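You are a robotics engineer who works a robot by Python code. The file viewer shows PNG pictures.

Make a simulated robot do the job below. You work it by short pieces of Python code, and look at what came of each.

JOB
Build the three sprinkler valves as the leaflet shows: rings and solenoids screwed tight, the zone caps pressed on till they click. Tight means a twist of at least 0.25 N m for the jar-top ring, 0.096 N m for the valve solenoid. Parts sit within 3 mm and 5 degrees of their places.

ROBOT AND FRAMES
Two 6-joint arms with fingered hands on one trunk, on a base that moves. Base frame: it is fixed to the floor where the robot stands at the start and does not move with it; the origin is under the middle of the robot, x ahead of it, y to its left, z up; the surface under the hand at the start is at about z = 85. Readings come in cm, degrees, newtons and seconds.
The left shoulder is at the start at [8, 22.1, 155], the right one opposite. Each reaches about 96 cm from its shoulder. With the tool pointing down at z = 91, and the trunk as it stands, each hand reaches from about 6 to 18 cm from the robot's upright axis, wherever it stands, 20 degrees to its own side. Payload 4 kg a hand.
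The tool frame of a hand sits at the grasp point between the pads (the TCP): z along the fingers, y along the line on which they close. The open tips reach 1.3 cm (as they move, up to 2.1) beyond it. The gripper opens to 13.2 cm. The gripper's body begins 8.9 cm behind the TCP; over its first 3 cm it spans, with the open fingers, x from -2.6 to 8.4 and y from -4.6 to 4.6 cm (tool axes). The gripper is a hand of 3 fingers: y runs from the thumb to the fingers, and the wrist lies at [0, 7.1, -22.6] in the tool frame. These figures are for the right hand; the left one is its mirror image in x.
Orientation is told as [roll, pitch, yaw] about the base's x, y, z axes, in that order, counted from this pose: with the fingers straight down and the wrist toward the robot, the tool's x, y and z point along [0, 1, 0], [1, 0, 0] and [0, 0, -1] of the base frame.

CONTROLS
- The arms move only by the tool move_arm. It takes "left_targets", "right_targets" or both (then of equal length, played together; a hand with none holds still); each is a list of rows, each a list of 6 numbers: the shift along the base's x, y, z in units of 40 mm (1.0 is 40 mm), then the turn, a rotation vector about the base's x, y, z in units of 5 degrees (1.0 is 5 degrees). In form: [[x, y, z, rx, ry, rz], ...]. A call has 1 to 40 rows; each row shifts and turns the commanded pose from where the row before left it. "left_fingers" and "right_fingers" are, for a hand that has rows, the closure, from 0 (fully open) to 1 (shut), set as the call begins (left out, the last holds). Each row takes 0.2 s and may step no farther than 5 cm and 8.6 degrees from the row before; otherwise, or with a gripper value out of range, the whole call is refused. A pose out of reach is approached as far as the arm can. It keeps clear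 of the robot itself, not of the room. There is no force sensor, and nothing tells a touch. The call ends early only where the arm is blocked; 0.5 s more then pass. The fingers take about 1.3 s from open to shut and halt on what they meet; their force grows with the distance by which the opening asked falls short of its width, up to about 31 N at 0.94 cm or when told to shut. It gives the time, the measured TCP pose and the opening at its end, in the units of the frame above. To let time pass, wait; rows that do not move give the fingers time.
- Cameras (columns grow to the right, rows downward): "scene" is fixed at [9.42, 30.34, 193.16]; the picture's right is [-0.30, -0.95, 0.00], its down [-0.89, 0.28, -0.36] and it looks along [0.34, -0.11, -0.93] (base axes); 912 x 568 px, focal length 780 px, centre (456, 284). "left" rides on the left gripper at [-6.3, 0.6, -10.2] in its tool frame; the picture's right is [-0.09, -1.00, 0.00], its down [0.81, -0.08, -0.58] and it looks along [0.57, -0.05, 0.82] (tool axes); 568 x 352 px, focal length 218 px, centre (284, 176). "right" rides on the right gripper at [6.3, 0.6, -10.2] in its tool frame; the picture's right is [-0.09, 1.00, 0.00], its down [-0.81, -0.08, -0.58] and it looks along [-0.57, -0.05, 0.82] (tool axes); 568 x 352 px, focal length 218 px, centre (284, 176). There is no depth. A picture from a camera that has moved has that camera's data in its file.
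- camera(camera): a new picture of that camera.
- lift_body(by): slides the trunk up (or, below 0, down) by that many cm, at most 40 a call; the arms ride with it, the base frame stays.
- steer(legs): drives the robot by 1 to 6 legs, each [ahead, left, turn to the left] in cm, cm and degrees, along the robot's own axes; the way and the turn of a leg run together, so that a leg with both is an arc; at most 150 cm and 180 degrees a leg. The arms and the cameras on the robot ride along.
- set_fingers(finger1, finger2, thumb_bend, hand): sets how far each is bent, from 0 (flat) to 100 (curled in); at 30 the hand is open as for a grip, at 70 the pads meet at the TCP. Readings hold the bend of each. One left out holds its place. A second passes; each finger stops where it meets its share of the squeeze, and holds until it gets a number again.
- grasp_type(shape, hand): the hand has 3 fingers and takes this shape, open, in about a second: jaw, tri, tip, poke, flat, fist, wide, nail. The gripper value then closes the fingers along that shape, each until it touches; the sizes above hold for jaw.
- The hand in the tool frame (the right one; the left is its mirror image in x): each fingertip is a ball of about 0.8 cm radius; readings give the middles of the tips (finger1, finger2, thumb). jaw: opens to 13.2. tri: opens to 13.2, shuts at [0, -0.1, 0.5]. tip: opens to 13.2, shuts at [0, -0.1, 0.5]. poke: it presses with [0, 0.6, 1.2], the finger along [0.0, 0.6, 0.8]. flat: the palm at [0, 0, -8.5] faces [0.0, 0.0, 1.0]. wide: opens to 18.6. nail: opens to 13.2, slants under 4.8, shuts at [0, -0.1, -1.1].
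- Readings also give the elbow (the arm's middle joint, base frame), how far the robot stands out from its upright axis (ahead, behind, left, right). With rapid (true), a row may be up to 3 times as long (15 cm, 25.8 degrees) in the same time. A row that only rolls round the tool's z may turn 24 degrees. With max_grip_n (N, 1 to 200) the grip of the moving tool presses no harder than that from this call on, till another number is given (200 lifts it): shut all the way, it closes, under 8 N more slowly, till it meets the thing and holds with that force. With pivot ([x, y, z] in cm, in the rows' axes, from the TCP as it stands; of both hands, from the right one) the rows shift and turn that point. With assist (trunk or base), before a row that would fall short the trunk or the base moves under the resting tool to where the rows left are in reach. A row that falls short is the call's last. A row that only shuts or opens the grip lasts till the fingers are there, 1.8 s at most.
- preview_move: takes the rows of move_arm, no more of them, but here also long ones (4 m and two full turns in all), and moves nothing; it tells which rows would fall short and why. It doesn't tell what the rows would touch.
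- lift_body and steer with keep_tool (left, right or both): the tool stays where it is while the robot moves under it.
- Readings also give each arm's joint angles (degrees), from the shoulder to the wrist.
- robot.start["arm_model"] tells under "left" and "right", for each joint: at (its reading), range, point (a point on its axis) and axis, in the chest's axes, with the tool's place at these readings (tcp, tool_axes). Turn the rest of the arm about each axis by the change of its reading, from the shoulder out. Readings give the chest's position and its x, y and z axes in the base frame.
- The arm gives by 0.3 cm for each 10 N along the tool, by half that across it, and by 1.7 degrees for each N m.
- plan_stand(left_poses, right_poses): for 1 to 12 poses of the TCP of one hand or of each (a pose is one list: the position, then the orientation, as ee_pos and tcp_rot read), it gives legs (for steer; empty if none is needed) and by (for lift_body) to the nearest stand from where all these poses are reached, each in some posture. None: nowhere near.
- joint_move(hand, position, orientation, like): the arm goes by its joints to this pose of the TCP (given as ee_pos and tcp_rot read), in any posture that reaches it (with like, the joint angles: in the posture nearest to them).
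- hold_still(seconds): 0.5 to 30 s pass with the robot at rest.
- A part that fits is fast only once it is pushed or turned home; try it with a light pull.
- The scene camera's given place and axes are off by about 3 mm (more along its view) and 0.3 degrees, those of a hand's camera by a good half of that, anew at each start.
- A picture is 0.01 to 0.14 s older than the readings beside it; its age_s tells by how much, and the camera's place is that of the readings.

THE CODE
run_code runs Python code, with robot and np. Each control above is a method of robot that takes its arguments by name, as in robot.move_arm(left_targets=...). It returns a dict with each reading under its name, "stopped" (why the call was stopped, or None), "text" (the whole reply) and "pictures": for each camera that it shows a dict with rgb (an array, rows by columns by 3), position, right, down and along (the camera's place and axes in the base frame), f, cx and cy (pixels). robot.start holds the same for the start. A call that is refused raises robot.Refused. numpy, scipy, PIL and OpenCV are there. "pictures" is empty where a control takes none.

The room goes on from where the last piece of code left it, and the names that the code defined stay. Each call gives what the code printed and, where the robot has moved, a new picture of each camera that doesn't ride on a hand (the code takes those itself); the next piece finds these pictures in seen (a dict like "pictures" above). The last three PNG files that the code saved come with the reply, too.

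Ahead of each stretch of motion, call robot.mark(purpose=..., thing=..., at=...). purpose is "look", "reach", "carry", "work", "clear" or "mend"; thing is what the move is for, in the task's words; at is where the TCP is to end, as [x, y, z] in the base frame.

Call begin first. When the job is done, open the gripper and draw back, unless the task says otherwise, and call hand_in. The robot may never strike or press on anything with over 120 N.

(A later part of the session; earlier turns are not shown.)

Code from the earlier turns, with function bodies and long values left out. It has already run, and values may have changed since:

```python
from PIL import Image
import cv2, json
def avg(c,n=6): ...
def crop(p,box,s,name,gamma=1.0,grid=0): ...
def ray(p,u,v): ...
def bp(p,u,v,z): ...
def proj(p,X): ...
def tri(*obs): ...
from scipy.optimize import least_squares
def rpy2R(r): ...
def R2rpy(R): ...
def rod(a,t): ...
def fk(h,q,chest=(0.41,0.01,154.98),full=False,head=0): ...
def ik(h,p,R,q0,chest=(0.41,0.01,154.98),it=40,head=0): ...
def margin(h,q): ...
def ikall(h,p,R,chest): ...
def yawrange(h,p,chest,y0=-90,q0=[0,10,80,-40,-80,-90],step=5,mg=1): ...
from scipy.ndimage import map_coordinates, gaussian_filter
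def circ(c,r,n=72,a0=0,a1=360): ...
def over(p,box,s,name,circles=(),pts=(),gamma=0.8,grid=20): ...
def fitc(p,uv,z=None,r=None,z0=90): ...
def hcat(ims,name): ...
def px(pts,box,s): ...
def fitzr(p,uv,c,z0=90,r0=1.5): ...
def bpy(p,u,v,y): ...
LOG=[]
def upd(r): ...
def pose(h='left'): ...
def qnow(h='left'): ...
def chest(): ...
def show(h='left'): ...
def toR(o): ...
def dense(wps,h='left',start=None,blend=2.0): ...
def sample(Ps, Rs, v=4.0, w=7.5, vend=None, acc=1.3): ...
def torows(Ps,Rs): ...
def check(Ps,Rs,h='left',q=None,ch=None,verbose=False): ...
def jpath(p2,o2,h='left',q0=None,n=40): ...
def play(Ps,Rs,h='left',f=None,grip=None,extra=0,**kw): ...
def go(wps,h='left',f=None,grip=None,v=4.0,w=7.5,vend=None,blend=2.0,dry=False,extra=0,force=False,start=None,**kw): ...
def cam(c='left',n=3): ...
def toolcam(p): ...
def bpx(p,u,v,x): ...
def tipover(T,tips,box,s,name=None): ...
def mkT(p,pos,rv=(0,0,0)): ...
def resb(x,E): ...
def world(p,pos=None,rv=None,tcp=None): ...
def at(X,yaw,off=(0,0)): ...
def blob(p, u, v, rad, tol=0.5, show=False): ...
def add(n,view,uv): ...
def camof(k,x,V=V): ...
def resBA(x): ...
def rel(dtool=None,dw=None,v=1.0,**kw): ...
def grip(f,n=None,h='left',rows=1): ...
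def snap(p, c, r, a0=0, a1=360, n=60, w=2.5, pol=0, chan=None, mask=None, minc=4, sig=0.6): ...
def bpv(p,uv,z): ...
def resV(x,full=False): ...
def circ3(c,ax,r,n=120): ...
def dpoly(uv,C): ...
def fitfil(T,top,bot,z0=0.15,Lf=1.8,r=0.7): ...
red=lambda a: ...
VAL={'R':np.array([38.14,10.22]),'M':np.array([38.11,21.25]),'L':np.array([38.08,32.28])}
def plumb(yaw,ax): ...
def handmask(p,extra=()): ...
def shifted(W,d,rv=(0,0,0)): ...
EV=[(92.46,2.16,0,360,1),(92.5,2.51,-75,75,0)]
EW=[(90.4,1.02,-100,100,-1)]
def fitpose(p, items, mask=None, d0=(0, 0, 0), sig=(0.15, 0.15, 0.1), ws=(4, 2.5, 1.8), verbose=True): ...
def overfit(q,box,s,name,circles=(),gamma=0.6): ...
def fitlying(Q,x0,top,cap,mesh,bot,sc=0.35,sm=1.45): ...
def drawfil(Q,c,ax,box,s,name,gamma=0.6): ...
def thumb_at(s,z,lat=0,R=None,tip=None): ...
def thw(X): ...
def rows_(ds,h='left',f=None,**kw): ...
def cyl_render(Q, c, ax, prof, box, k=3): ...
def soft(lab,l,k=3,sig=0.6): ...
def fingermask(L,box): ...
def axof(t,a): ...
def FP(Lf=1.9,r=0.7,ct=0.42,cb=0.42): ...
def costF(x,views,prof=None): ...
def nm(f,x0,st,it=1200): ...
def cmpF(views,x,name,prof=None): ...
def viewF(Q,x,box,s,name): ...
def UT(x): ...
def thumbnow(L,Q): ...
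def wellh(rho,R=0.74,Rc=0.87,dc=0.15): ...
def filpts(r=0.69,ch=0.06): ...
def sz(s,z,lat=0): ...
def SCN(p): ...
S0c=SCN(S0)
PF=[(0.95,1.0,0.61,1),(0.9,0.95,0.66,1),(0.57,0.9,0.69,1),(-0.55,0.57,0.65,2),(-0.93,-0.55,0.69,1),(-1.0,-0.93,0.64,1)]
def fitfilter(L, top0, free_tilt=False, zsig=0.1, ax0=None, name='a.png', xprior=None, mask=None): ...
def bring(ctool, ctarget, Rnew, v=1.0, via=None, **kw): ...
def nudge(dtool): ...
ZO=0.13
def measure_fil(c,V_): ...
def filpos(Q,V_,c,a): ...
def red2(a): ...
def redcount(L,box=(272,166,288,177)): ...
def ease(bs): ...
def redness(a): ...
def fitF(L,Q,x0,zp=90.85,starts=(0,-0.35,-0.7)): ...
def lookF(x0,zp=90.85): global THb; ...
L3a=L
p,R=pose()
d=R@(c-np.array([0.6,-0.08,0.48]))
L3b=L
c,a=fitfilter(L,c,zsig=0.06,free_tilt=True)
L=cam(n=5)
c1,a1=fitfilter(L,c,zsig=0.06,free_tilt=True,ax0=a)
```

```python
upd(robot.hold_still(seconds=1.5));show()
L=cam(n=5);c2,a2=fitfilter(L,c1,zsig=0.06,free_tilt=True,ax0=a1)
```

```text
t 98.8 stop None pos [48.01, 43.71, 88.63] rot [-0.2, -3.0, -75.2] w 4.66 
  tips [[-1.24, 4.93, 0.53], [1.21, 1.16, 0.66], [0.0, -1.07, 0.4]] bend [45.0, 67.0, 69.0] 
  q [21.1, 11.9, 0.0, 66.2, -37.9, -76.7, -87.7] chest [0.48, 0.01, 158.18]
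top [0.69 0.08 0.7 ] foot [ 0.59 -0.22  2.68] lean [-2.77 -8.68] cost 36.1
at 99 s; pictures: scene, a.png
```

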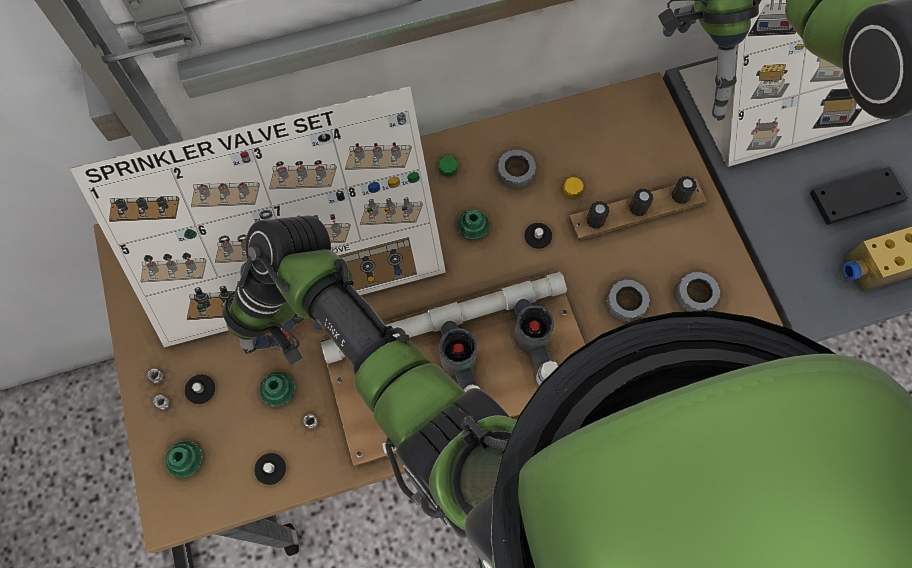

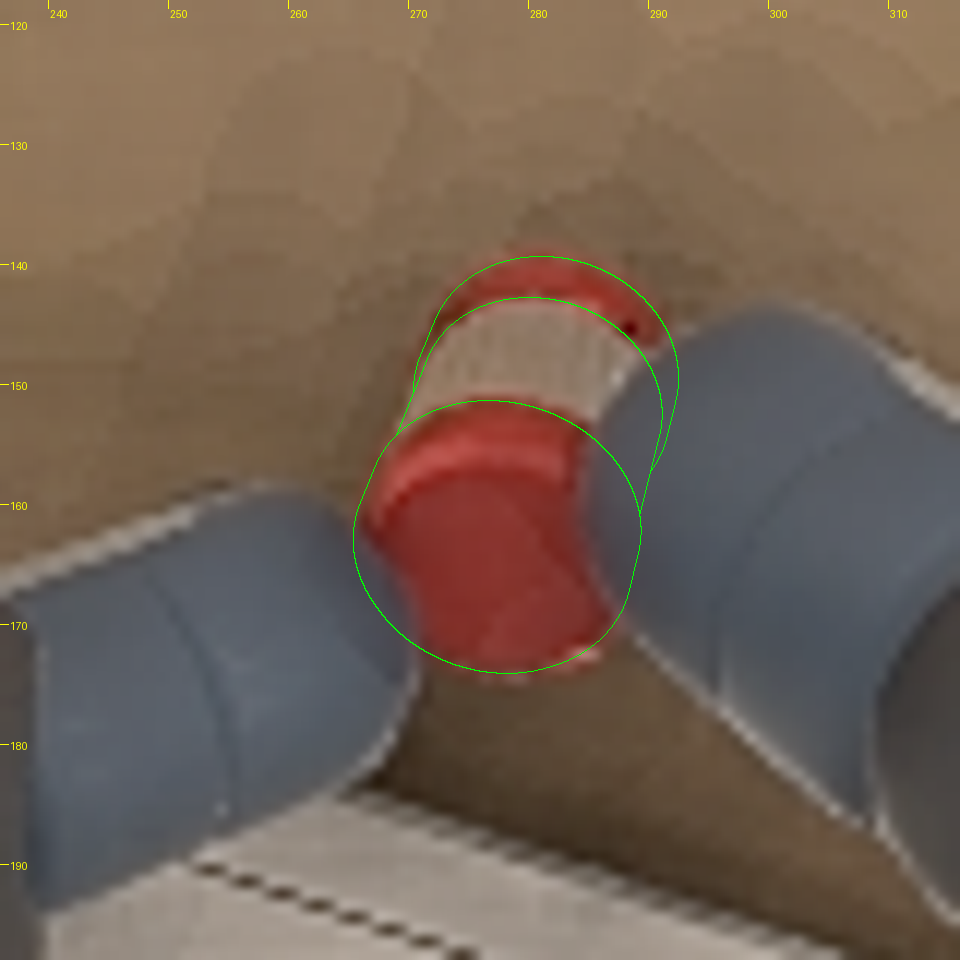

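```python
def bluemask(L):
    a=gaussian_filter(L['rgb'].astype(float),(0.5,0.5,0));m=(a[...,2]>a[...,0]-8)
    return cv2.dilate(m.astype(np.uint8),np.ones((3,3),np.uint8)).astype(bool)
for z in (0.5,0.6):
    c3,a3=fitfilter(L,[0.62,0.09,z],zsig=0.01,free_tilt=True,ax0=a2,mask=bluemask(L))
c3,a3=fitfilter(L,[0.62,0.09,0.58],zsig=0.05,free_tilt=True,ax0=a2,mask=bluemask(L))
VK='L';VR=np.r_[VAL['L'],0]
Rv=plumb(-80,a3);print(R2rpy(Rv))
tg=np.r_[VAL['L'],95.2+ZO]-Rv@c3
p,R=pose()
W=[(p+[-0.5,-0.3,7.3],R),(tg+[1.5,1.5,1.2],Rv),(tg,Rv)]
go(W,v=2.5,dry=True)
```

```text
top [0.56 0.05 0.5 ] foot [ 0.51 -0.2   2.48] lean [-1.4 -7.3] cost 10.6
top [0.63 0.06 0.6 ] foot [ 0.55 -0.21  2.58] lean [-2.22 -7.73] cost 10.0
top [0.62 0.06 0.6 ] foot [ 0.55 -0.21  2.58] lean [-2.07 -7.75] cost 10.0
[  2.07  -7.74 -80.14]
[47.93 43.66 89.86] [ -0.2  -3.  -75.2] [ 21.  12.  69. -38. -79. -89.] 0.0
[47.77 43.57 92.06] [ -0.2  -3.  -75.2] [ 21.  10.  74. -37. -82. -92.] 0.0
[47.59 43.45 94.39] [ -0.2  -3.  -75.2] [ 21.   9.  79. -37. -85. -94.] 0.0
[46.56 42.34 96.01] [  0.02  -3.52 -75.72] [ 20.   7.  85. -36. -88. -96.] 0.0
[45.01 40.61 96.27] [  0.42  -4.4  -76.62] [ 19.   3.  90. -35. -89. -97.] 0.0
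[43.45 38.87 96.48] [  0.82  -5.26 -77.51] [ 18.  -0.  95. -34. -90. -97.] 0.0
[41.9  37.13 96.69] [  1.24  -6.12 -78.4 ] [ 17.  -4.  99. -34. -90. -97.] 0.0
[40.34 35.39 96.9 ] [  1.67  -6.97 -79.31] [ 15.  -7. 103. -33. -91. -96.] 0.0
[38.89 33.81 96.78] [  2.07  -7.74 -80.14] [ 14. -10. 105. -32. -91. -95.] 0.0
[37.92 32.8  96.29] [  2.07  -7.74 -80.14] [ 13. -12. 106. -32. -91. -93.] 0.0
[37.42 32.3  95.89] [  2.07  -7.74 -80.14] [ 12. -13. 106. -32. -90. -92.] 0.0
check (np.float64(24.1), np.float64(0.0), array([ 12., -13., 106., -32., -90., -92.])) 11 rows
every row is in reach
left fingertips at the last pose, as now bent (base frame): [[37.2, 27.1, 95.9], [38.9, 31.2, 95.5], [37.3, 33.2, 95.3]]
at 99 s; pictures: scene, a.png
```

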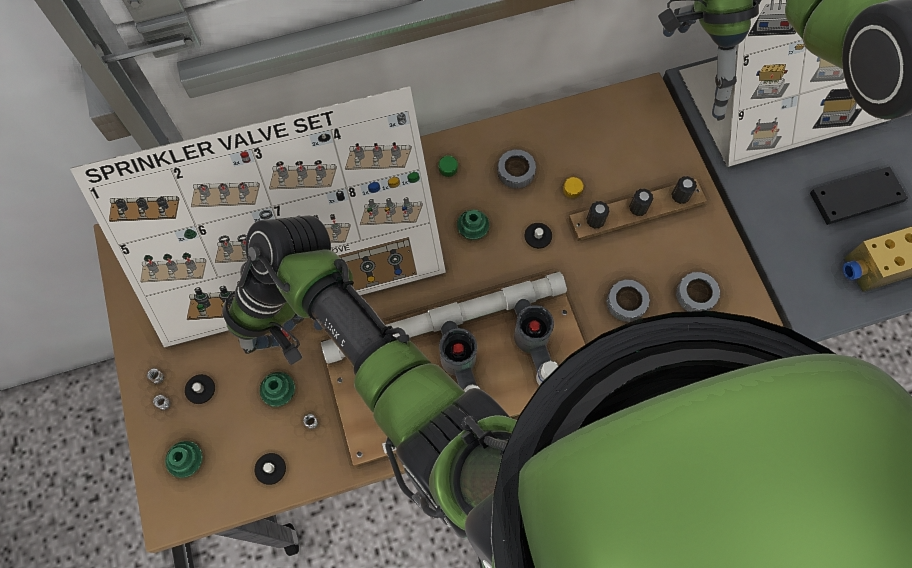

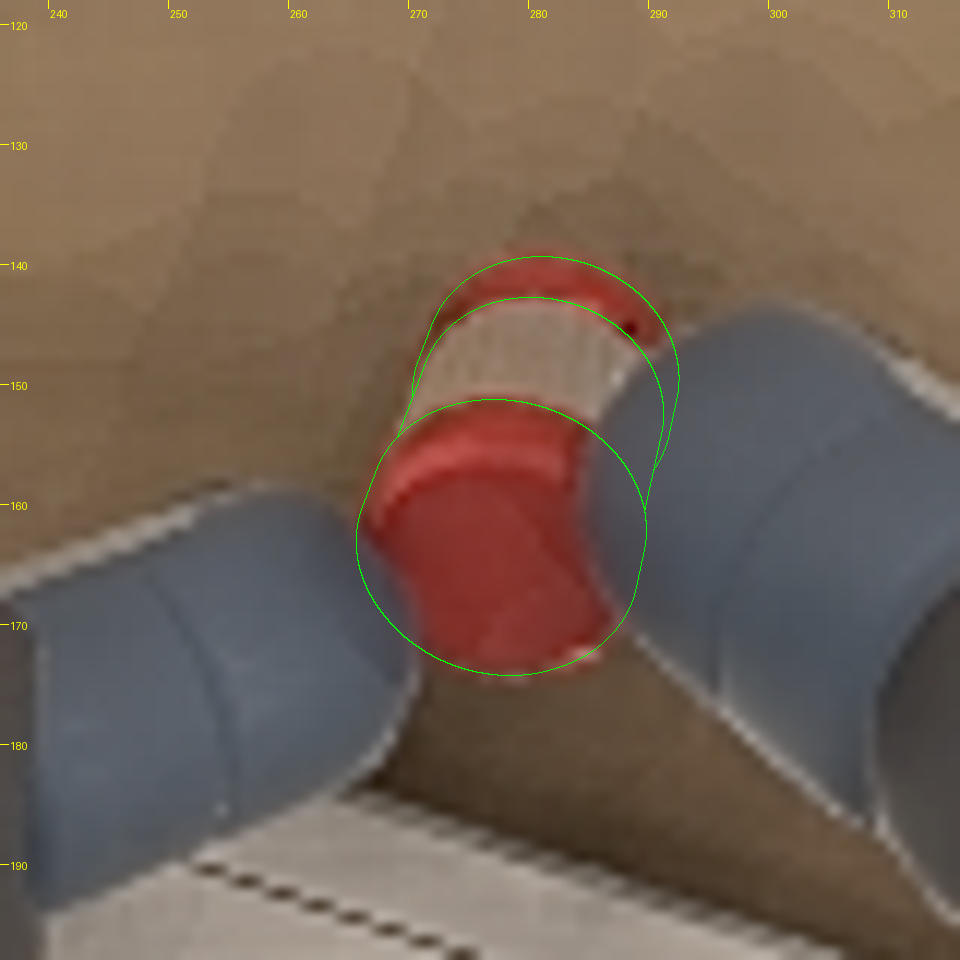

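```python
robot.mark(purpose='carry',thing='filter (left valve)',at=[37.45,32.3,93.65])
tg=np.r_[VAL['L'],93.9+ZO]-Rv@c3
W=[(p+[-0.5,-0.3,7.3],R),(tg+[1.2,1.2,2.6],Rv),(tg+[0,0,1.5],Rv),(tg,Rv)]
go(W,v=2.5,blend=1.2,vend=0.3);show()
def measure_fil(c,a,V_):
    L=cam(n=5);c2,a2=fitfilter(L,c,free_tilt=True,zsig=0.03,ax0=a,mask=bluemask(L)&handmask(L))
    m=handmask(L,[(c2+a2*t,0.72) for t in(0,0.7,1.4,1.8)])
    Q=fitpose(L,[(VAL[V_],EV+EW)],m)
    print('top',Q['tcp']+Q['R']@c2-np.r_[VAL[V_],0],'foot',Q['tcp']+Q['R']@(c2+2*a2)-np.r_[VAL[V_],0])
    overfit(Q,(215,85,345,200),9,'b.png');return L,Q,c2,a2
L,Q,c4,a4=measure_fil(c3,a3,'L')
```

```text
t 101.7 stop None pos [37.33, 32.31, 94.73] rot [2.1, -7.7, -79.9] w 4.75 
  tips [[-1.24, 4.93, 0.53], [1.2, 1.06, 0.55], [0.07, -1.19, 0.43]] bend [45.0, 68.0, 68.0] 
  q [11.9, -12.9, 0.0, 104.6, -32.3, -88.7, -91.0] chest [0.32, 0.02, 158.3]
top [0.98 0.94 0.59] foot [0.82 1.82 2.38] lean [-5.05 26.01] cost 240.8
offset [ 0.16 -0.01 -0.17] rot [ 0.02 -0.02 -0.  ] n [25, 6, 22] rms px 0.41
top [ 0.57 -0.8  94.14] foot [ 0.67 -1.9  92.47]
at 102 s; pictures: scene, a.png, b.png
```

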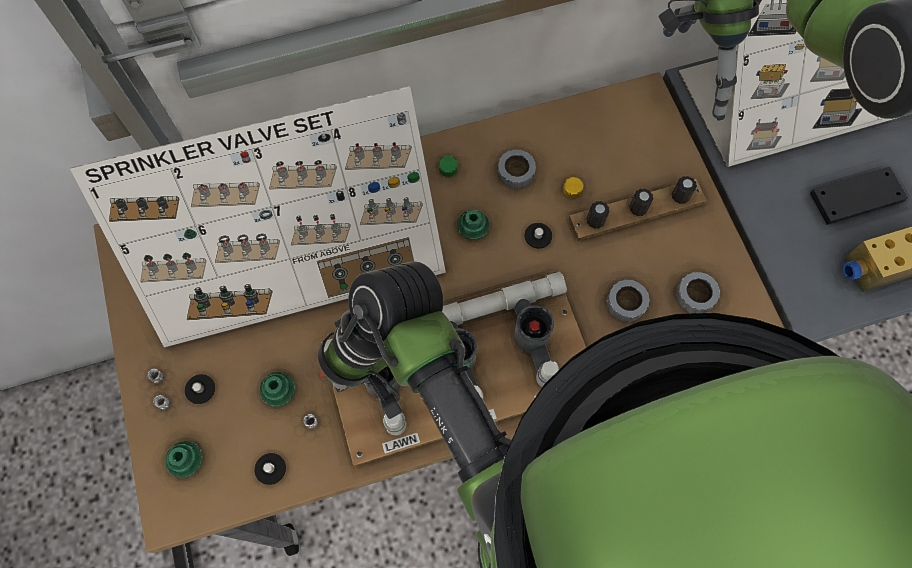

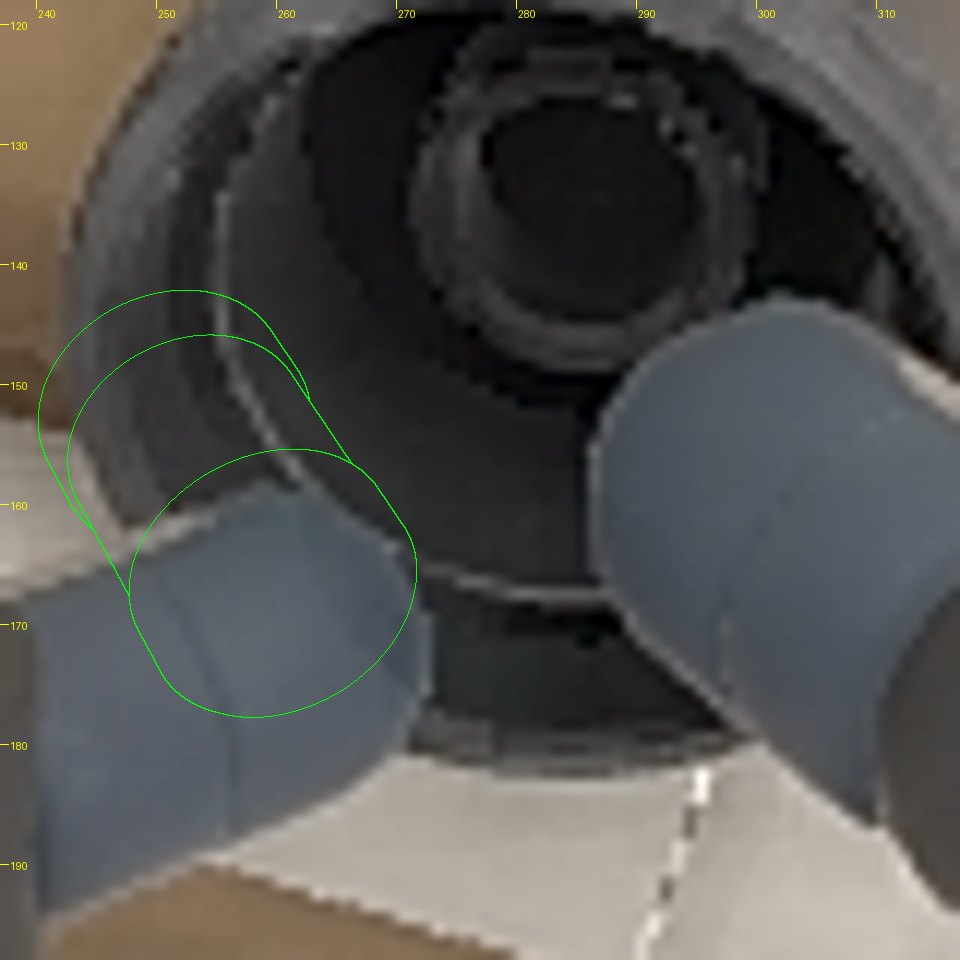

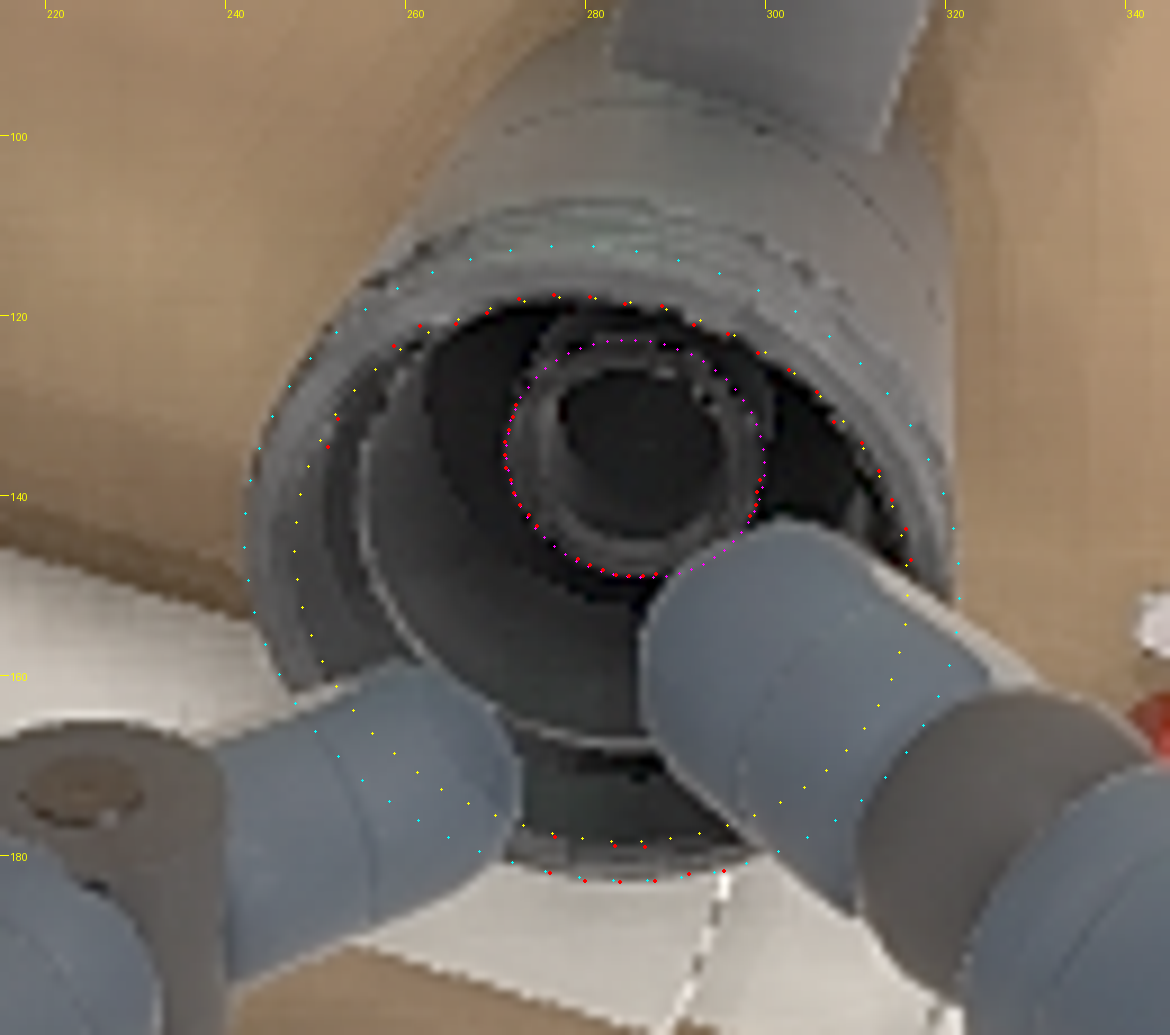

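```python
S=cam('scene',4);L=cam('left',5)
Image.fromarray(L['rgb']).resize((1420,880),Image.BICUBIC).save('l.png')
crop(S,(270,330,380,440),9,'s.png',0.8,10)
crop(L,(320,120,400,200),12,'a.png',0.8,10)
Ld=L;Sd=S
```

```text
at 102 s; pictures: l.png, s.png, a.png
```

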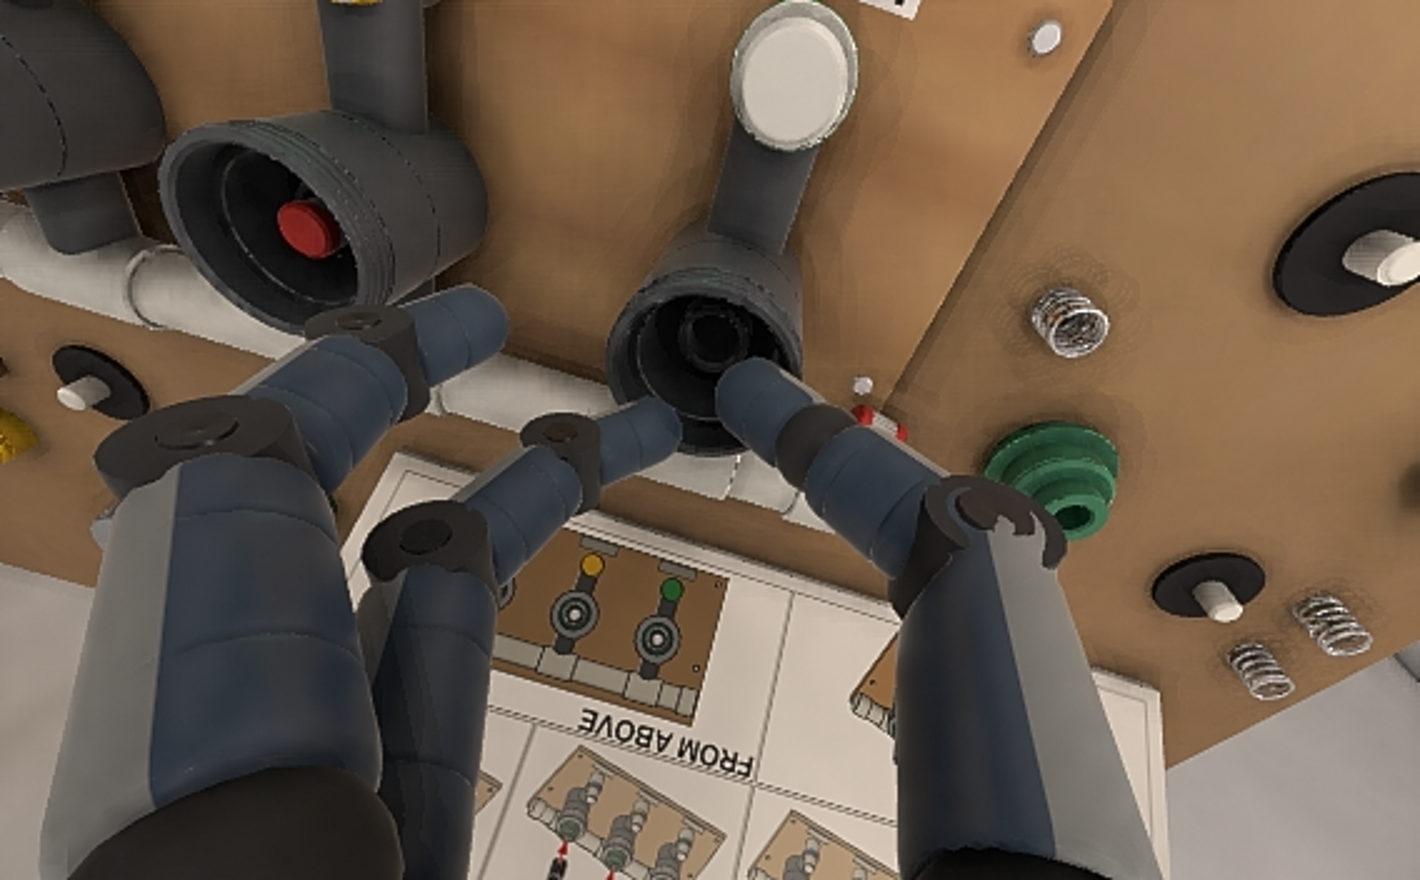

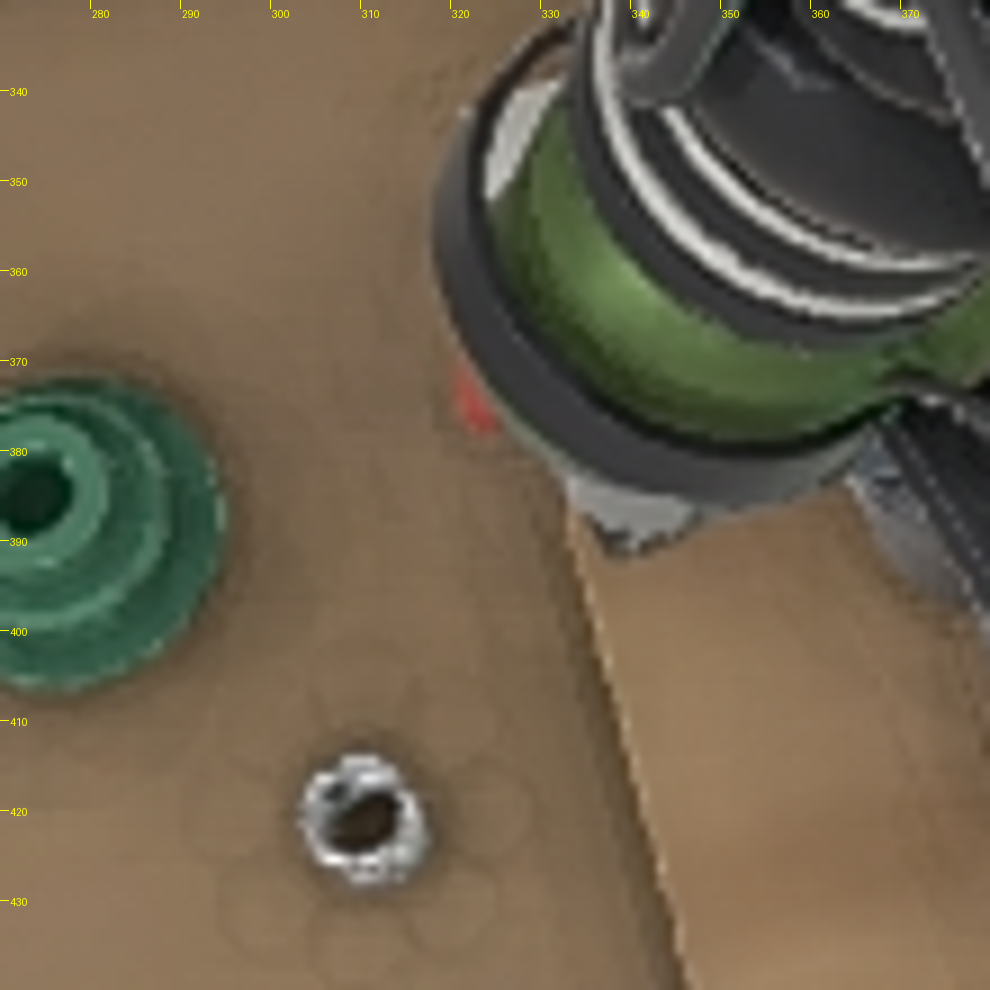

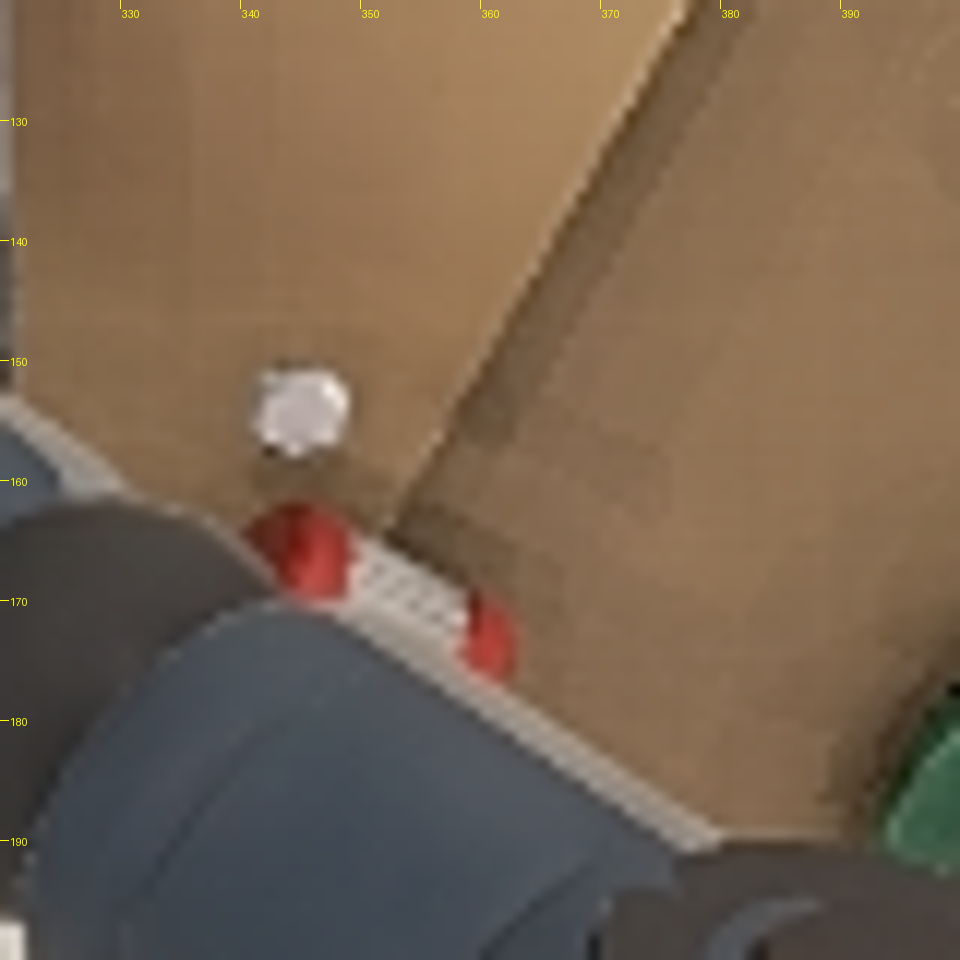

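```python
Q=fitpose(Ld,[(VAL['L'],EV+EW),(VAL['M'],EV)],handmask(Ld));Qd=Q
for uv in [(377,120),(356,158),(352.5,164)]: print('board edge',bp(Q,*uv,86.4))
print('screw',bp(Q,345,154,86.5))
Sc=SCN(Sd);print('end',bp(Sc,322.5,374.5,87.3), 'edge',bp(Sc,334,390,86.4),bp(Sc,345,435,86.4))
W3=world(L3a);W3['position']=W3['position']-[0,0,ZO]
print('board corner',bp(W3,567/2.5,208/2.5,86.4),bp(W3,583/2.5,190/2.5,85.2),bp(W3,610/2.5,20/2.5,86.4))
crop(L3a,(150,0,260,100),9,'a.png',0.8,10)
box=(330,150,375,190)
def ends(x):
    a=np.array([np.cos(x[2]),np.sin(x[2]),0]);return np.r_[x[:2],87.09],a
a_=Ld['rgb'][box[1]:box[3],box[0]:box[2]];R_=red2(a_);R_=np.clip((R_-np.percentile(R_,70))/(np.percentile(R_,97)-np.percentile(R_,70)),0,1)
yy,xx=np.mgrid[box[1]:box[3],box[0]:box[2]];ok=(yy+.5)<164+(xx+.5-340)*0.64
def cost(x):
    c,a=ends(x);lab,_=cyl_render(Q,c,a,PF,box,k=4);return (((soft(lab,1,4,0.7)-R_)*ok)**2).sum()
X0=bp(Q,353,171,87.09);print(X0)
s=nm(cost,[X0[0],X0[1],np.pi/2],[.1,.1,.1],400);print(s.x[:2],np.degrees(s.x[2]),s.fun)
cF,aF=ends(s.x)
lab,_=cyl_render(Q,cF,aF,PF,box,k=20)
im=np.array(crop(Q,box,20,None,0.7,10));e=(np.abs(np.diff(lab,axis=0,prepend=lab[:1]))+np.abs(np.diff(lab,axis=1,prepend=lab[:,:1])))>0;im[e]=(0,255,0);Image.fromarray(im).save('b.png')
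```

```text
offset [ 0.14  0.02 -0.1 ] rot [-0.05  0.06 -0.11] n [29, 9, 22, 50, 21] rms px 0.34
board edge [36.2  39.05 86.4 ]
board edge [40.05 39.12 86.4 ]
board edge [40.75 39.11 86.4 ]
screw [39.94 37.98 86.5 ]
end [41.31 40.01 87.3 ] edge [38.94 39.09 86.4 ] [32.41 39.19 86.4 ]
board corner [46.25 39.46 86.4 ] [46.03 39.51 85.2 ] [42.43 39.56 86.4 ]
[41.06 39.23 87.09]
[41.32 39.05] 79.92323174801663 3.7295182799640334
at 102 s; pictures: a.png, b.png
```

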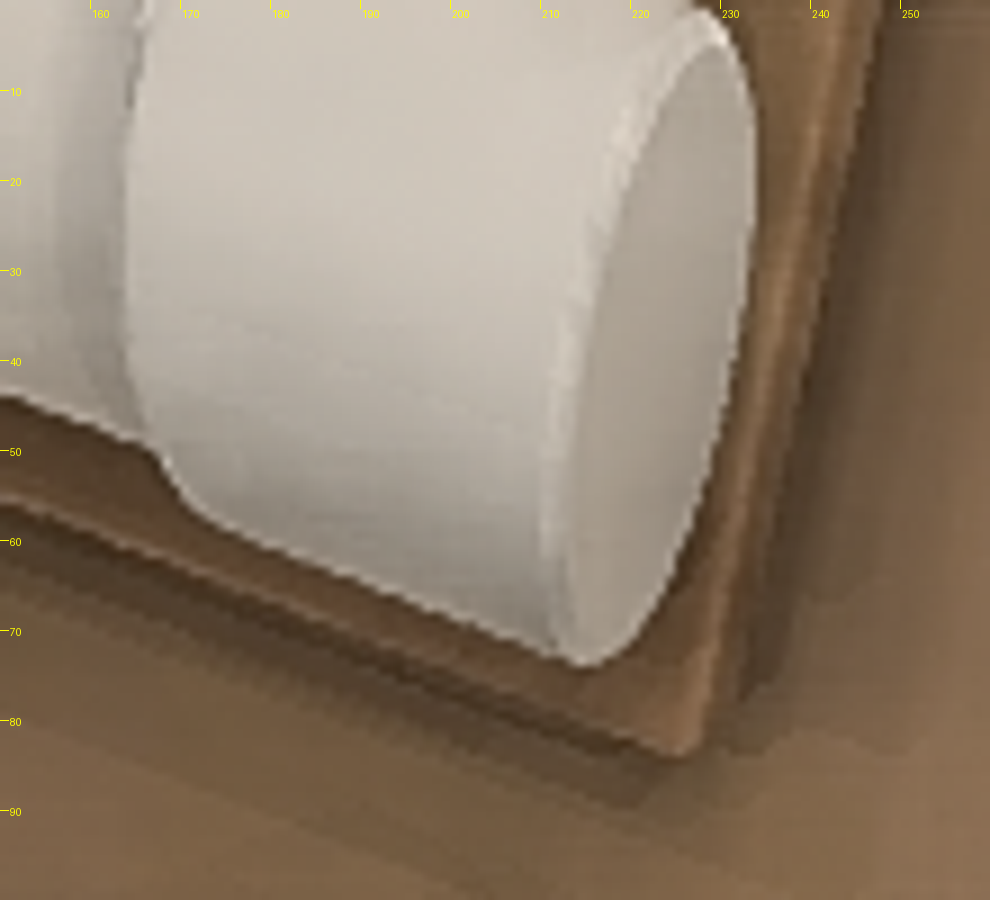

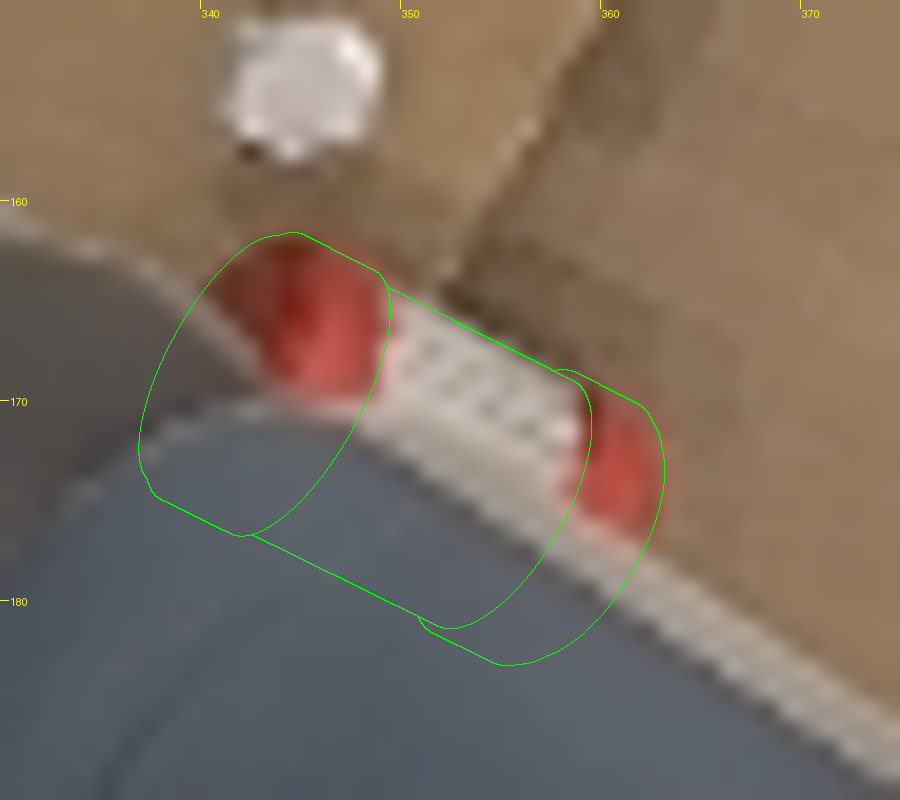

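```python
crop(S0c,(310,325,360,395),14,'s.png',0.8,10)
crop(L3b,(150,0,260,100),9,'a.png',0.8,10)
print(W3['position'],Qd['position'],S0c['position'])
```

```text
[ 42.17  42.35 100.01] [ 30.92  32.2  104.36] [  9.39  30.24 193.2 ]
at 102 s; pictures: s.png, a.png
```

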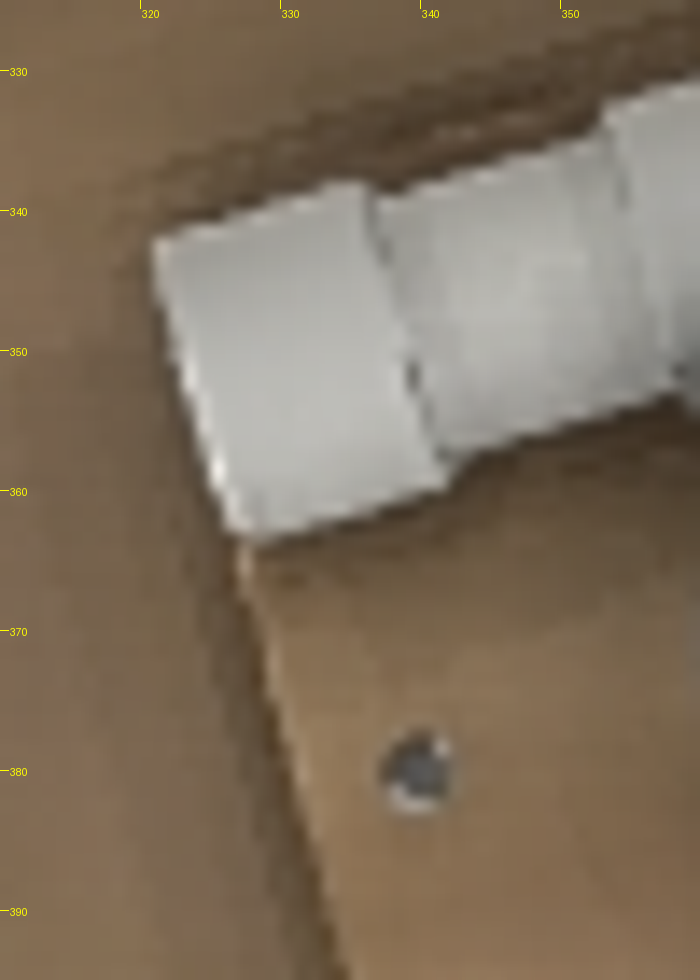

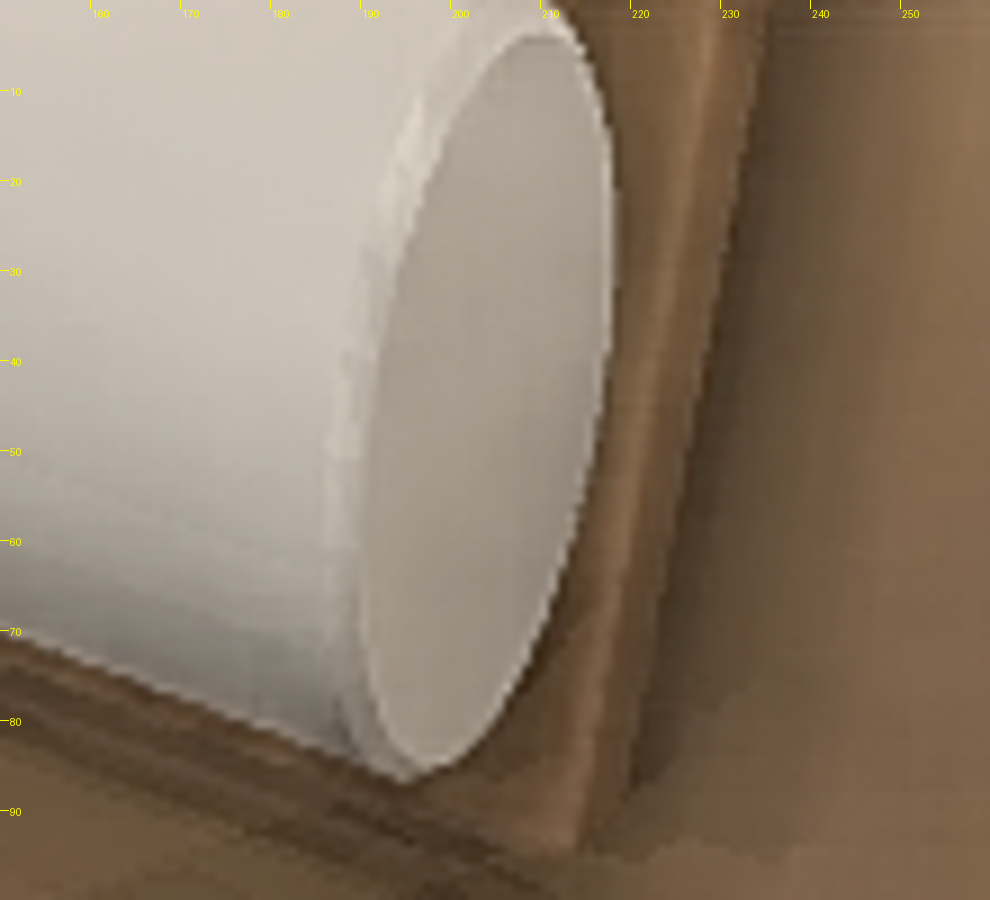

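```python
W3b=world(L3b);W3b['position']=W3b['position']-[0,0,ZO]
ea=np.array([(715,45),(745,100),(755,180),(745,330),(720,480),(670,595),(625,650),(590,660),(560,620),(556,500),(575,350),(610,200),(660,90)])/9+[150,0]
eb=np.array([(540,35),(590,70),(614,200),(605,400),(570,560),(510,700),(440,765),(385,720),(360,600),(372,420),(405,250),(460,105)])/9+[150,0]
def onplane(p,uv,y):
    o=[];
    for u,v in uv:
        a,d=ray(p,u,v);o.append(a+d*(y-a[1])/d[1])
    return np.array(o)
def res(x):
    o=[]
    for p,e in((W3,ea),(W3b,eb)):
        X=onplane(p,e,x[1]);o.append(np.hypot(X[:,0]-x[0],X[:,2]-x[2])-x[3])
    o.append([(x[3]-1.4)/2]);return np.concatenate(o)
s=least_squares(res,[44.5,39,87.8,1.4]);print(s.x,np.abs(s.fun).max())
for z in (87.8,88.0): print(bp(S0c,321,342,z),bp(S0c,326.7,363.3,z))
print('top edge', [bp(W3,u/9+150,v/9,86.4) for u,v in[(828,60),(712,700)]],[bp(W3b,u/9+150,v/9,86.4) for u,v in[(710,40),(570,830)]])
print('bottom edge', [bp(W3,u/9+150,v/9,85.2) for u,v in[(868,60),(745,650)]],[bp(W3b,u/9+150,v/9,85.2) for u,v in[(762,40),(632,780)]])
print('scene edge',bp(S0c,327.3,365,86.4),bp(S0c,334.7,394,86.4),'screw',bp(S0c,339.8,380.2,86.5),tri((S0c,339.8,380.2),(Qd,345,154)))
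```

```text
[43.85 39.59 89.17  1.35] 0.2732319039934532
[45.79 39.04 87.8 ] [42.54 39.02 87.8 ]
[45.72 39.03 88.  ] [42.48 39.01 88.  ]
top edge [array([42.41, 39.45, 86.4 ]), array([45.9 , 39.53, 86.4 ])] [array([42.49, 39.39, 86.4 ]), array([46.24, 39.37, 86.4 ])]
bottom edge [array([42.35, 39.43, 85.2 ]), array([45.82, 39.43, 85.2 ])] [array([42.43, 39.33, 85.2 ]), array([46.23, 39.37, 85.2 ])]
scene edge [42.71 39.12 86.4 ] [38.36 39.14 86.4 ] screw [40.03 37.97 86.5 ] (array([40.04, 38.  , 86.37]), [0.03, 0.03])
at 102 s; pictures: none, as the robot has not moved
```

```python
import time
def simdrop(mu,vp,az,hstep=1.2,zeta=0.9,T=0.9,dt=1e-4,dist=0.6):
    N=len(mu);r=0.69;Lh=1.0;g=981.
    X=np.zeros((N,3));X[:,1]=-0.08;X[:,2]=r;V=np.zeros((N,3));Wv=np.zeros((N,3))
    A=np.stack([np.cos(az),np.sin(az),0*az],1);A0=A.copy()
    Ia=r*r/2;It=r*r/4+(2*Lh)**2/12;k=2.5e5;cd=2*zeta*np.sqrt(k/3)
    P0=X-A*(Lh+0.8)+[0,0,0.2];xs=np.linspace(-1.2,1.2,49)
    def force(pc,n,pen,mu_,vo=0):
        v=V+np.cross(Wv,pc-X)-vo;vn=(v*n).sum(1);fn=np.where(pen>0,np.maximum(k*pen-cd*vn*np.minimum(1,pen/0.002),0),0)
        vt=v-vn[:,None]*n;s=np.linalg.norm(vt,axis=1)+1e-9;ft=np.minimum(mu_*fn,1500*s)
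        F=n*fn[:,None]-vt*(ft/s)[:,None];return F,np.cross(pc-X,F)
    def sd(P):
        d=P-X[:,None];a=(d*A[:,None]).sum(-1);rad=d-a[...,None]*A[:,None];rr=np.linalg.norm(rad,axis=-1)+1e-9
        e=0.08;q1=rr-(r-e);q2=np.abs(a)-(Lh-e);o=np.hypot(np.maximum(q1,0),np.maximum(q2,0))
        D=o+np.minimum(np.maximum(q1,q2),0)-e
        w1=np.where(o>0,np.maximum(q1,0)/(o+1e-12),q1>q2);w2=np.where(o>0,np.maximum(q2,0)/(o+1e-12),q1<=q2)
        return D,rad/rr[...,None]*w1[...,None]+A[:,None]*(np.sign(a)*w2)[...,None]
    up=np.tile([0,0,1.],(N,1));I=np.arange(N)
    for i in range(int(T/dt)):
        t=i*dt;F=np.tile([0,0,-g],(N,1));Tq=np.zeros((N,3))
        dn=-up+A*A[:,2:3];dn/=np.linalg.norm(dn,axis=1)[:,None]+1e-9;sd_=np.cross(A,dn)
        for s in(-1,1):
            for dv in (dn,-0.5*dn+0.866*sd_,-0.5*dn-0.866*sd_):
                pc=X+s*(Lh-0.04)*A+(r-0.02)*dv-[0,0,0.03];pen=np.where((pc[:,1]<0)&(pc[:,2]>-0.1),-pc[:,2],-hstep-pc[:,2])
                if (pen>0).any():f,q=force(pc,up,pen,mu);F+=f;Tq+=q
        xc=X[:,0]-X[:,1]*A[:,0]*A[:,1]/(A[:,1]**2+A[:,2]**2+1e-6)+(-X[:,2])*A[:,0]*A[:,2]/(A[:,1]**2+A[:,2]**2+1e-6)
        pc=np.stack([np.clip(xc,X[:,0]-1,X[:,0]+1),0*xc,0*xc],1);D,n=sd(pc[:,None]);f,q=force(pc,-n[:,0],-D[:,0],mu);F+=f;Tq+=q
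        mv=(vp*t<dist);Pp=P0+A0*np.minimum(vp*t,dist)[:,None];D,n=sd(Pp[:,None])
        f,q=force(Pp-n[:,0]*0.8,-n[:,0],0.8-D[:,0],1.0,A0*(vp*mv)[:,None]);F+=f;Tq+=q
        wa=(Wv*A).sum(1)[:,None]*A;Lm=Ia*wa+It*(Wv-wa)+Tq*dt
        V+=F*dt;X+=V*dt;A+=np.cross(Wv,A)*dt;A/=np.linalg.norm(A,axis=1)[:,None]
        la=(Lm*A).sum(1)[:,None]*A;Wv=la/Ia+(Lm-la)/It
    return X,A,V
G=np.array([(m,v,a) for m in(0.25,0.4,0.6,0.9) for v in(1,2,4,8) for a in (80,86)],float)
t0=time.time();X,A,V=simdrop(G[:,0],G[:,1],np.radians(G[:,2]),T=0.8,dt=2e-4);print(time.time()-t0)
for g_,x,a,v in zip(G,X,A,V):print(g_,x.round(2),'tilt',np.degrees(np.arccos(abs(a[2]))).round(),np.linalg.norm(v).round(1))
```

```text
3.5362489223480225
[ 0.25  1.   80.  ] [ 0.29  2.35 -0.17] tilt 4.0 1.0
[ 0.25  1.   86.  ] [ 0.06  1.98 -0.21] tilt 0.0 0.0
[ 0.25  2.   80.  ] [ 0.36  2.51 -0.16] tilt 5.0 0.4
[ 0.25  2.   86.  ] [ 0.16  2.03 -0.21] tilt 0.0 0.0
[ 0.25  4.   80.  ] [ 0.49  2.47 -0.16] tilt 5.0 1.1
[ 0.25  4.   86.  ] [ 0.21  2.08 -0.21] tilt 0.0 0.0
[ 0.25  8.   80.  ] [ 0.43  2.62 -0.16] tilt 5.0 0.3
[ 0.25  8.   86.  ] [ 0.24  2.39 -0.16] tilt 4.0 0.9
[ 0.4  1.  80. ] [-0.07  1.19 -0.21] tilt 0.0 0.0
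[ 0.4  1.  86. ] [-0.01  1.18 -0.21] tilt 0.0 0.0
[ 0.4  2.  80. ] [ 0.67  3.14 -0.5 ] tilt 90.0 1.6
[ 0.4  2.  86. ] [-0.1   1.33 -0.17] tilt 4.0 1.3
[ 0.4  4.  80. ] [ 0.87  3.16 -0.5 ] tilt 90.0 1.5
[ 0.4  4.  86. ] [-0.14  1.39 -0.16] tilt 5.0 1.9
[ 0.4  8.  80. ] [ 0.98  3.35 -0.5 ] tilt 90.0 1.2
[ 0.4  8.  86. ] [ 0.3   4.08 -0.5 ] tilt 90.0 2.9
[ 0.6  1.  80. ] [-1.95  2.9  -0.5 ] tilt 90.0 3.7
[ 0.6  1.  86. ] [-1.3  2.7 -0.5] tilt 90.0 1.8
[ 0.6  2.  80. ] [-0.34  1.3  -0.16] tilt 5.0 3.2
[ 0.6  2.  86. ] [-0.03  1.27 -0.18] tilt 3.0 3.1
[ 0.6  4.  80. ] [ 1.54  2.44 -0.5 ] tilt 90.0 1.1
[ 0.6  4.  86. ] [ 0.62  3.08 -0.5 ] tilt 90.0 1.1
[ 0.6  8.  80. ] [ 1.11  2.9  -0.5 ] tilt 90.0 0.6
[ 0.6  8.  86. ] [ 0.33  3.49 -0.5 ] tilt 90.0 1.9
[ 0.9  1.  80. ] [-2.27  2.51 -0.5 ] tilt 90.0 5.0
[ 0.9  1.  86. ] [-1.23  2.74 -0.5 ] tilt 90.0 2.4
[ 0.9  2.  80. ] [-1.9   3.64 -0.5 ] tilt 90.0 5.0
[ 0.9  2.  86. ] [-1.04  3.32 -0.5 ] tilt 90.0 3.4
[ 0.9  4.  80. ] [-0.26  1.3  -0.19] tilt 3.0 2.6
[ 0.9  4.  86. ] [-0.1   1.32 -0.19] tilt 2.0 0.4
[ 0.9  8.  80. ] [ 1.01  2.9  -0.5 ] tilt 90.0 0.6
[ 0.9  8.  86. ] [-0.1   1.6  -0.17] tilt 4.0 4.4
at 102 s; pictures: none, as the robot has not moved
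```

```python
am=robot.start['arm_model']['left']
print({k:(v if k not in('joints',) else '') for k,v in am.items()} if isinstance(am,dict) else am)
try:
    for j in am['joints']: print(j)
except Exception as e: print(e)
Sc=SCN(Sd)
print('table front-left corner',bp(Sc,148,551,85.2),'front',bp(Sc,470,478,85.2),'left back',bp(Sc,95,226,85.2),'leaflet',bp(Sc,165,347,85.2),bp(Sc,445,272,85.2))
print('board',bp(Sc,353,465,86.4))
for r in LOG:
    pass
T_=np.array([(r['left_bend'][2],*r['left_fingertips'][2]) for r in LOG if 'left_bend' in r]);F_=np.array([(r['left_bend'][1],*r['left_fingertips'][1]) for r in LOG if 'left_bend' in r])
print(np.unique(T_,axis=0));print(np.unique(F_,axis=0))
```

```text
{'at': [0.0, -3.87, 0.0, 107.94, 0.0, -115.21, 0.0], 'range': [[-107.0, 107.0], [-66.0, 124.0], [0.0, 0.0], [2.0, 147.0], [-164.0, 164.0], [-115.0, 115.0], [-172.0, 172.0]], 'point': [[7.54, 22.08, 10.4], [7.57, 22.08, 0.04], [6.84, 22.08, -11.19], [8.93, 22.08, -37.63], [20.47, 22.08, -38.62], [43.01, 22.08, -32.9], [41.68, 22.08, -39.77]], 'axis': [[-0.0028, 0.0, 1.0], [0.0, -1.0, 0.0], [0.0, 0.0, 0.0], [0.0, -1.0, 0.0], [-0.9693, 0.0, -0.2458], [0.0, -1.0, 0.0], [0.1904, 0.0, 0.9817]], 'slides': [False, False, False, False, False, False, False], 'tcp': [47.78, 22.08, -56.06], 'tool_axes': [[0.0, 1.0, 0.0], [0.8744, 0.0, 0.4852], [0.4852, 0.0, -0.8744]]}
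'joints'
table front-left corner [25.67 67.75 85.2 ] front [21.97 24.58 85.2 ] left back [75.05 67.86 85.2 ] leaflet [52.68 60.89 85.2 ] [51.75 18.98 85.2 ]
board [28.17 39.17 86.4 ]
[[26.   -0.02 -7.51  0.55]
 [28.    0.1  -7.67  0.31]
 [29.   -0.03 -7.47  0.44]
 [29.    0.02 -7.63  0.4 ]
 [29.    0.03 -7.52  0.37]
 [30.   -0.03 -7.52  0.44]
 [30.   -0.03 -7.43  0.39]
 [30.   -0.02 -7.54  0.38]
 [30.    0.02 -7.39  0.54]
 [30.    0.03 -7.52  0.37]
 [30.    0.03 -7.45  0.56]
 [31.   -0.03 -7.47  0.44]
 [31.    0.06 -7.4   0.36]
 [32.    0.04 -5.5   0.98]
 [34.    0.01 -4.5   0.95]
 [47.    0.03 -4.52  0.5 ]
 [48.   -0.07 -4.49  0.44]
 [48.    0.02 -4.54  0.38]
 [48.    0.02 -2.58 -1.26]
 [48.    0.03 -4.56  0.42]
 [48.    0.03 -4.55  0.39]
 [59.    0.05 -2.68  0.35]
 [60.   -0.01 -3.    0.58]
 [60.    0.01 -2.56  0.35]
 [60.    0.05 -2.68  0.35]
 [62.   -0.01 -2.03  0.33]
 [62.    0.   -2.13  0.41]
 [62.    0.01 -2.08  0.43]
 [63.    0.02 -2.06  0.38]
 [63.    0.02 -2.04  0.41]
 [63.    0.06 -1.93  0.5 ]
 [64.    0.02 -2.04  0.41]
 [67.    0.   -1.52  0.48]
 [67.    0.04 -1.39  0.35]
 [67.    0.05 -1.3   0.4 ]
 [68.   -0.03 -1.28  0.42]
 [68.   -0.01 -1.15  0.51]
 [68.    0.04 -1.12  0.32]
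 [68.    0.07 -1.19  0.43]
 [69.    0.   -1.14  0.48]
 [69.    0.   -1.07  0.4 ]
 [69.    0.01 -1.29  0.52]
 [69.    0.01 -1.    0.45]]
[[18.    1.28  8.75 -0.04]
 [30.    1.16  7.45  0.47]
 [30.    1.25  7.35  0.46]
 [31.    1.22  7.22  0.36]
 [32.    1.18  7.03  0.58]
 [54.    1.16  3.39  0.55]
 [62.    1.2   2.06  0.42]
 [63.    1.17  1.99  0.57]
 [64.    1.17  1.81  0.53]
 [64.    1.19  1.82  0.51]
 [64.    1.21  1.83  0.52]
 [65.    1.23  2.4  -1.06]
 [67.    1.21  1.16  0.66]
 [67.    1.22  1.39  0.54]
 [67.    1.24  1.35  0.65]
 [68.    1.16  1.27  0.53]
 [68.    1.2   1.06  0.55]
 [68.    1.27  1.14  0.59]
 [70.    1.17  0.8   0.6 ]
 [70.    1.17  0.81  0.56]]
at 102 s; pictures: none, as the robot has not moved
```

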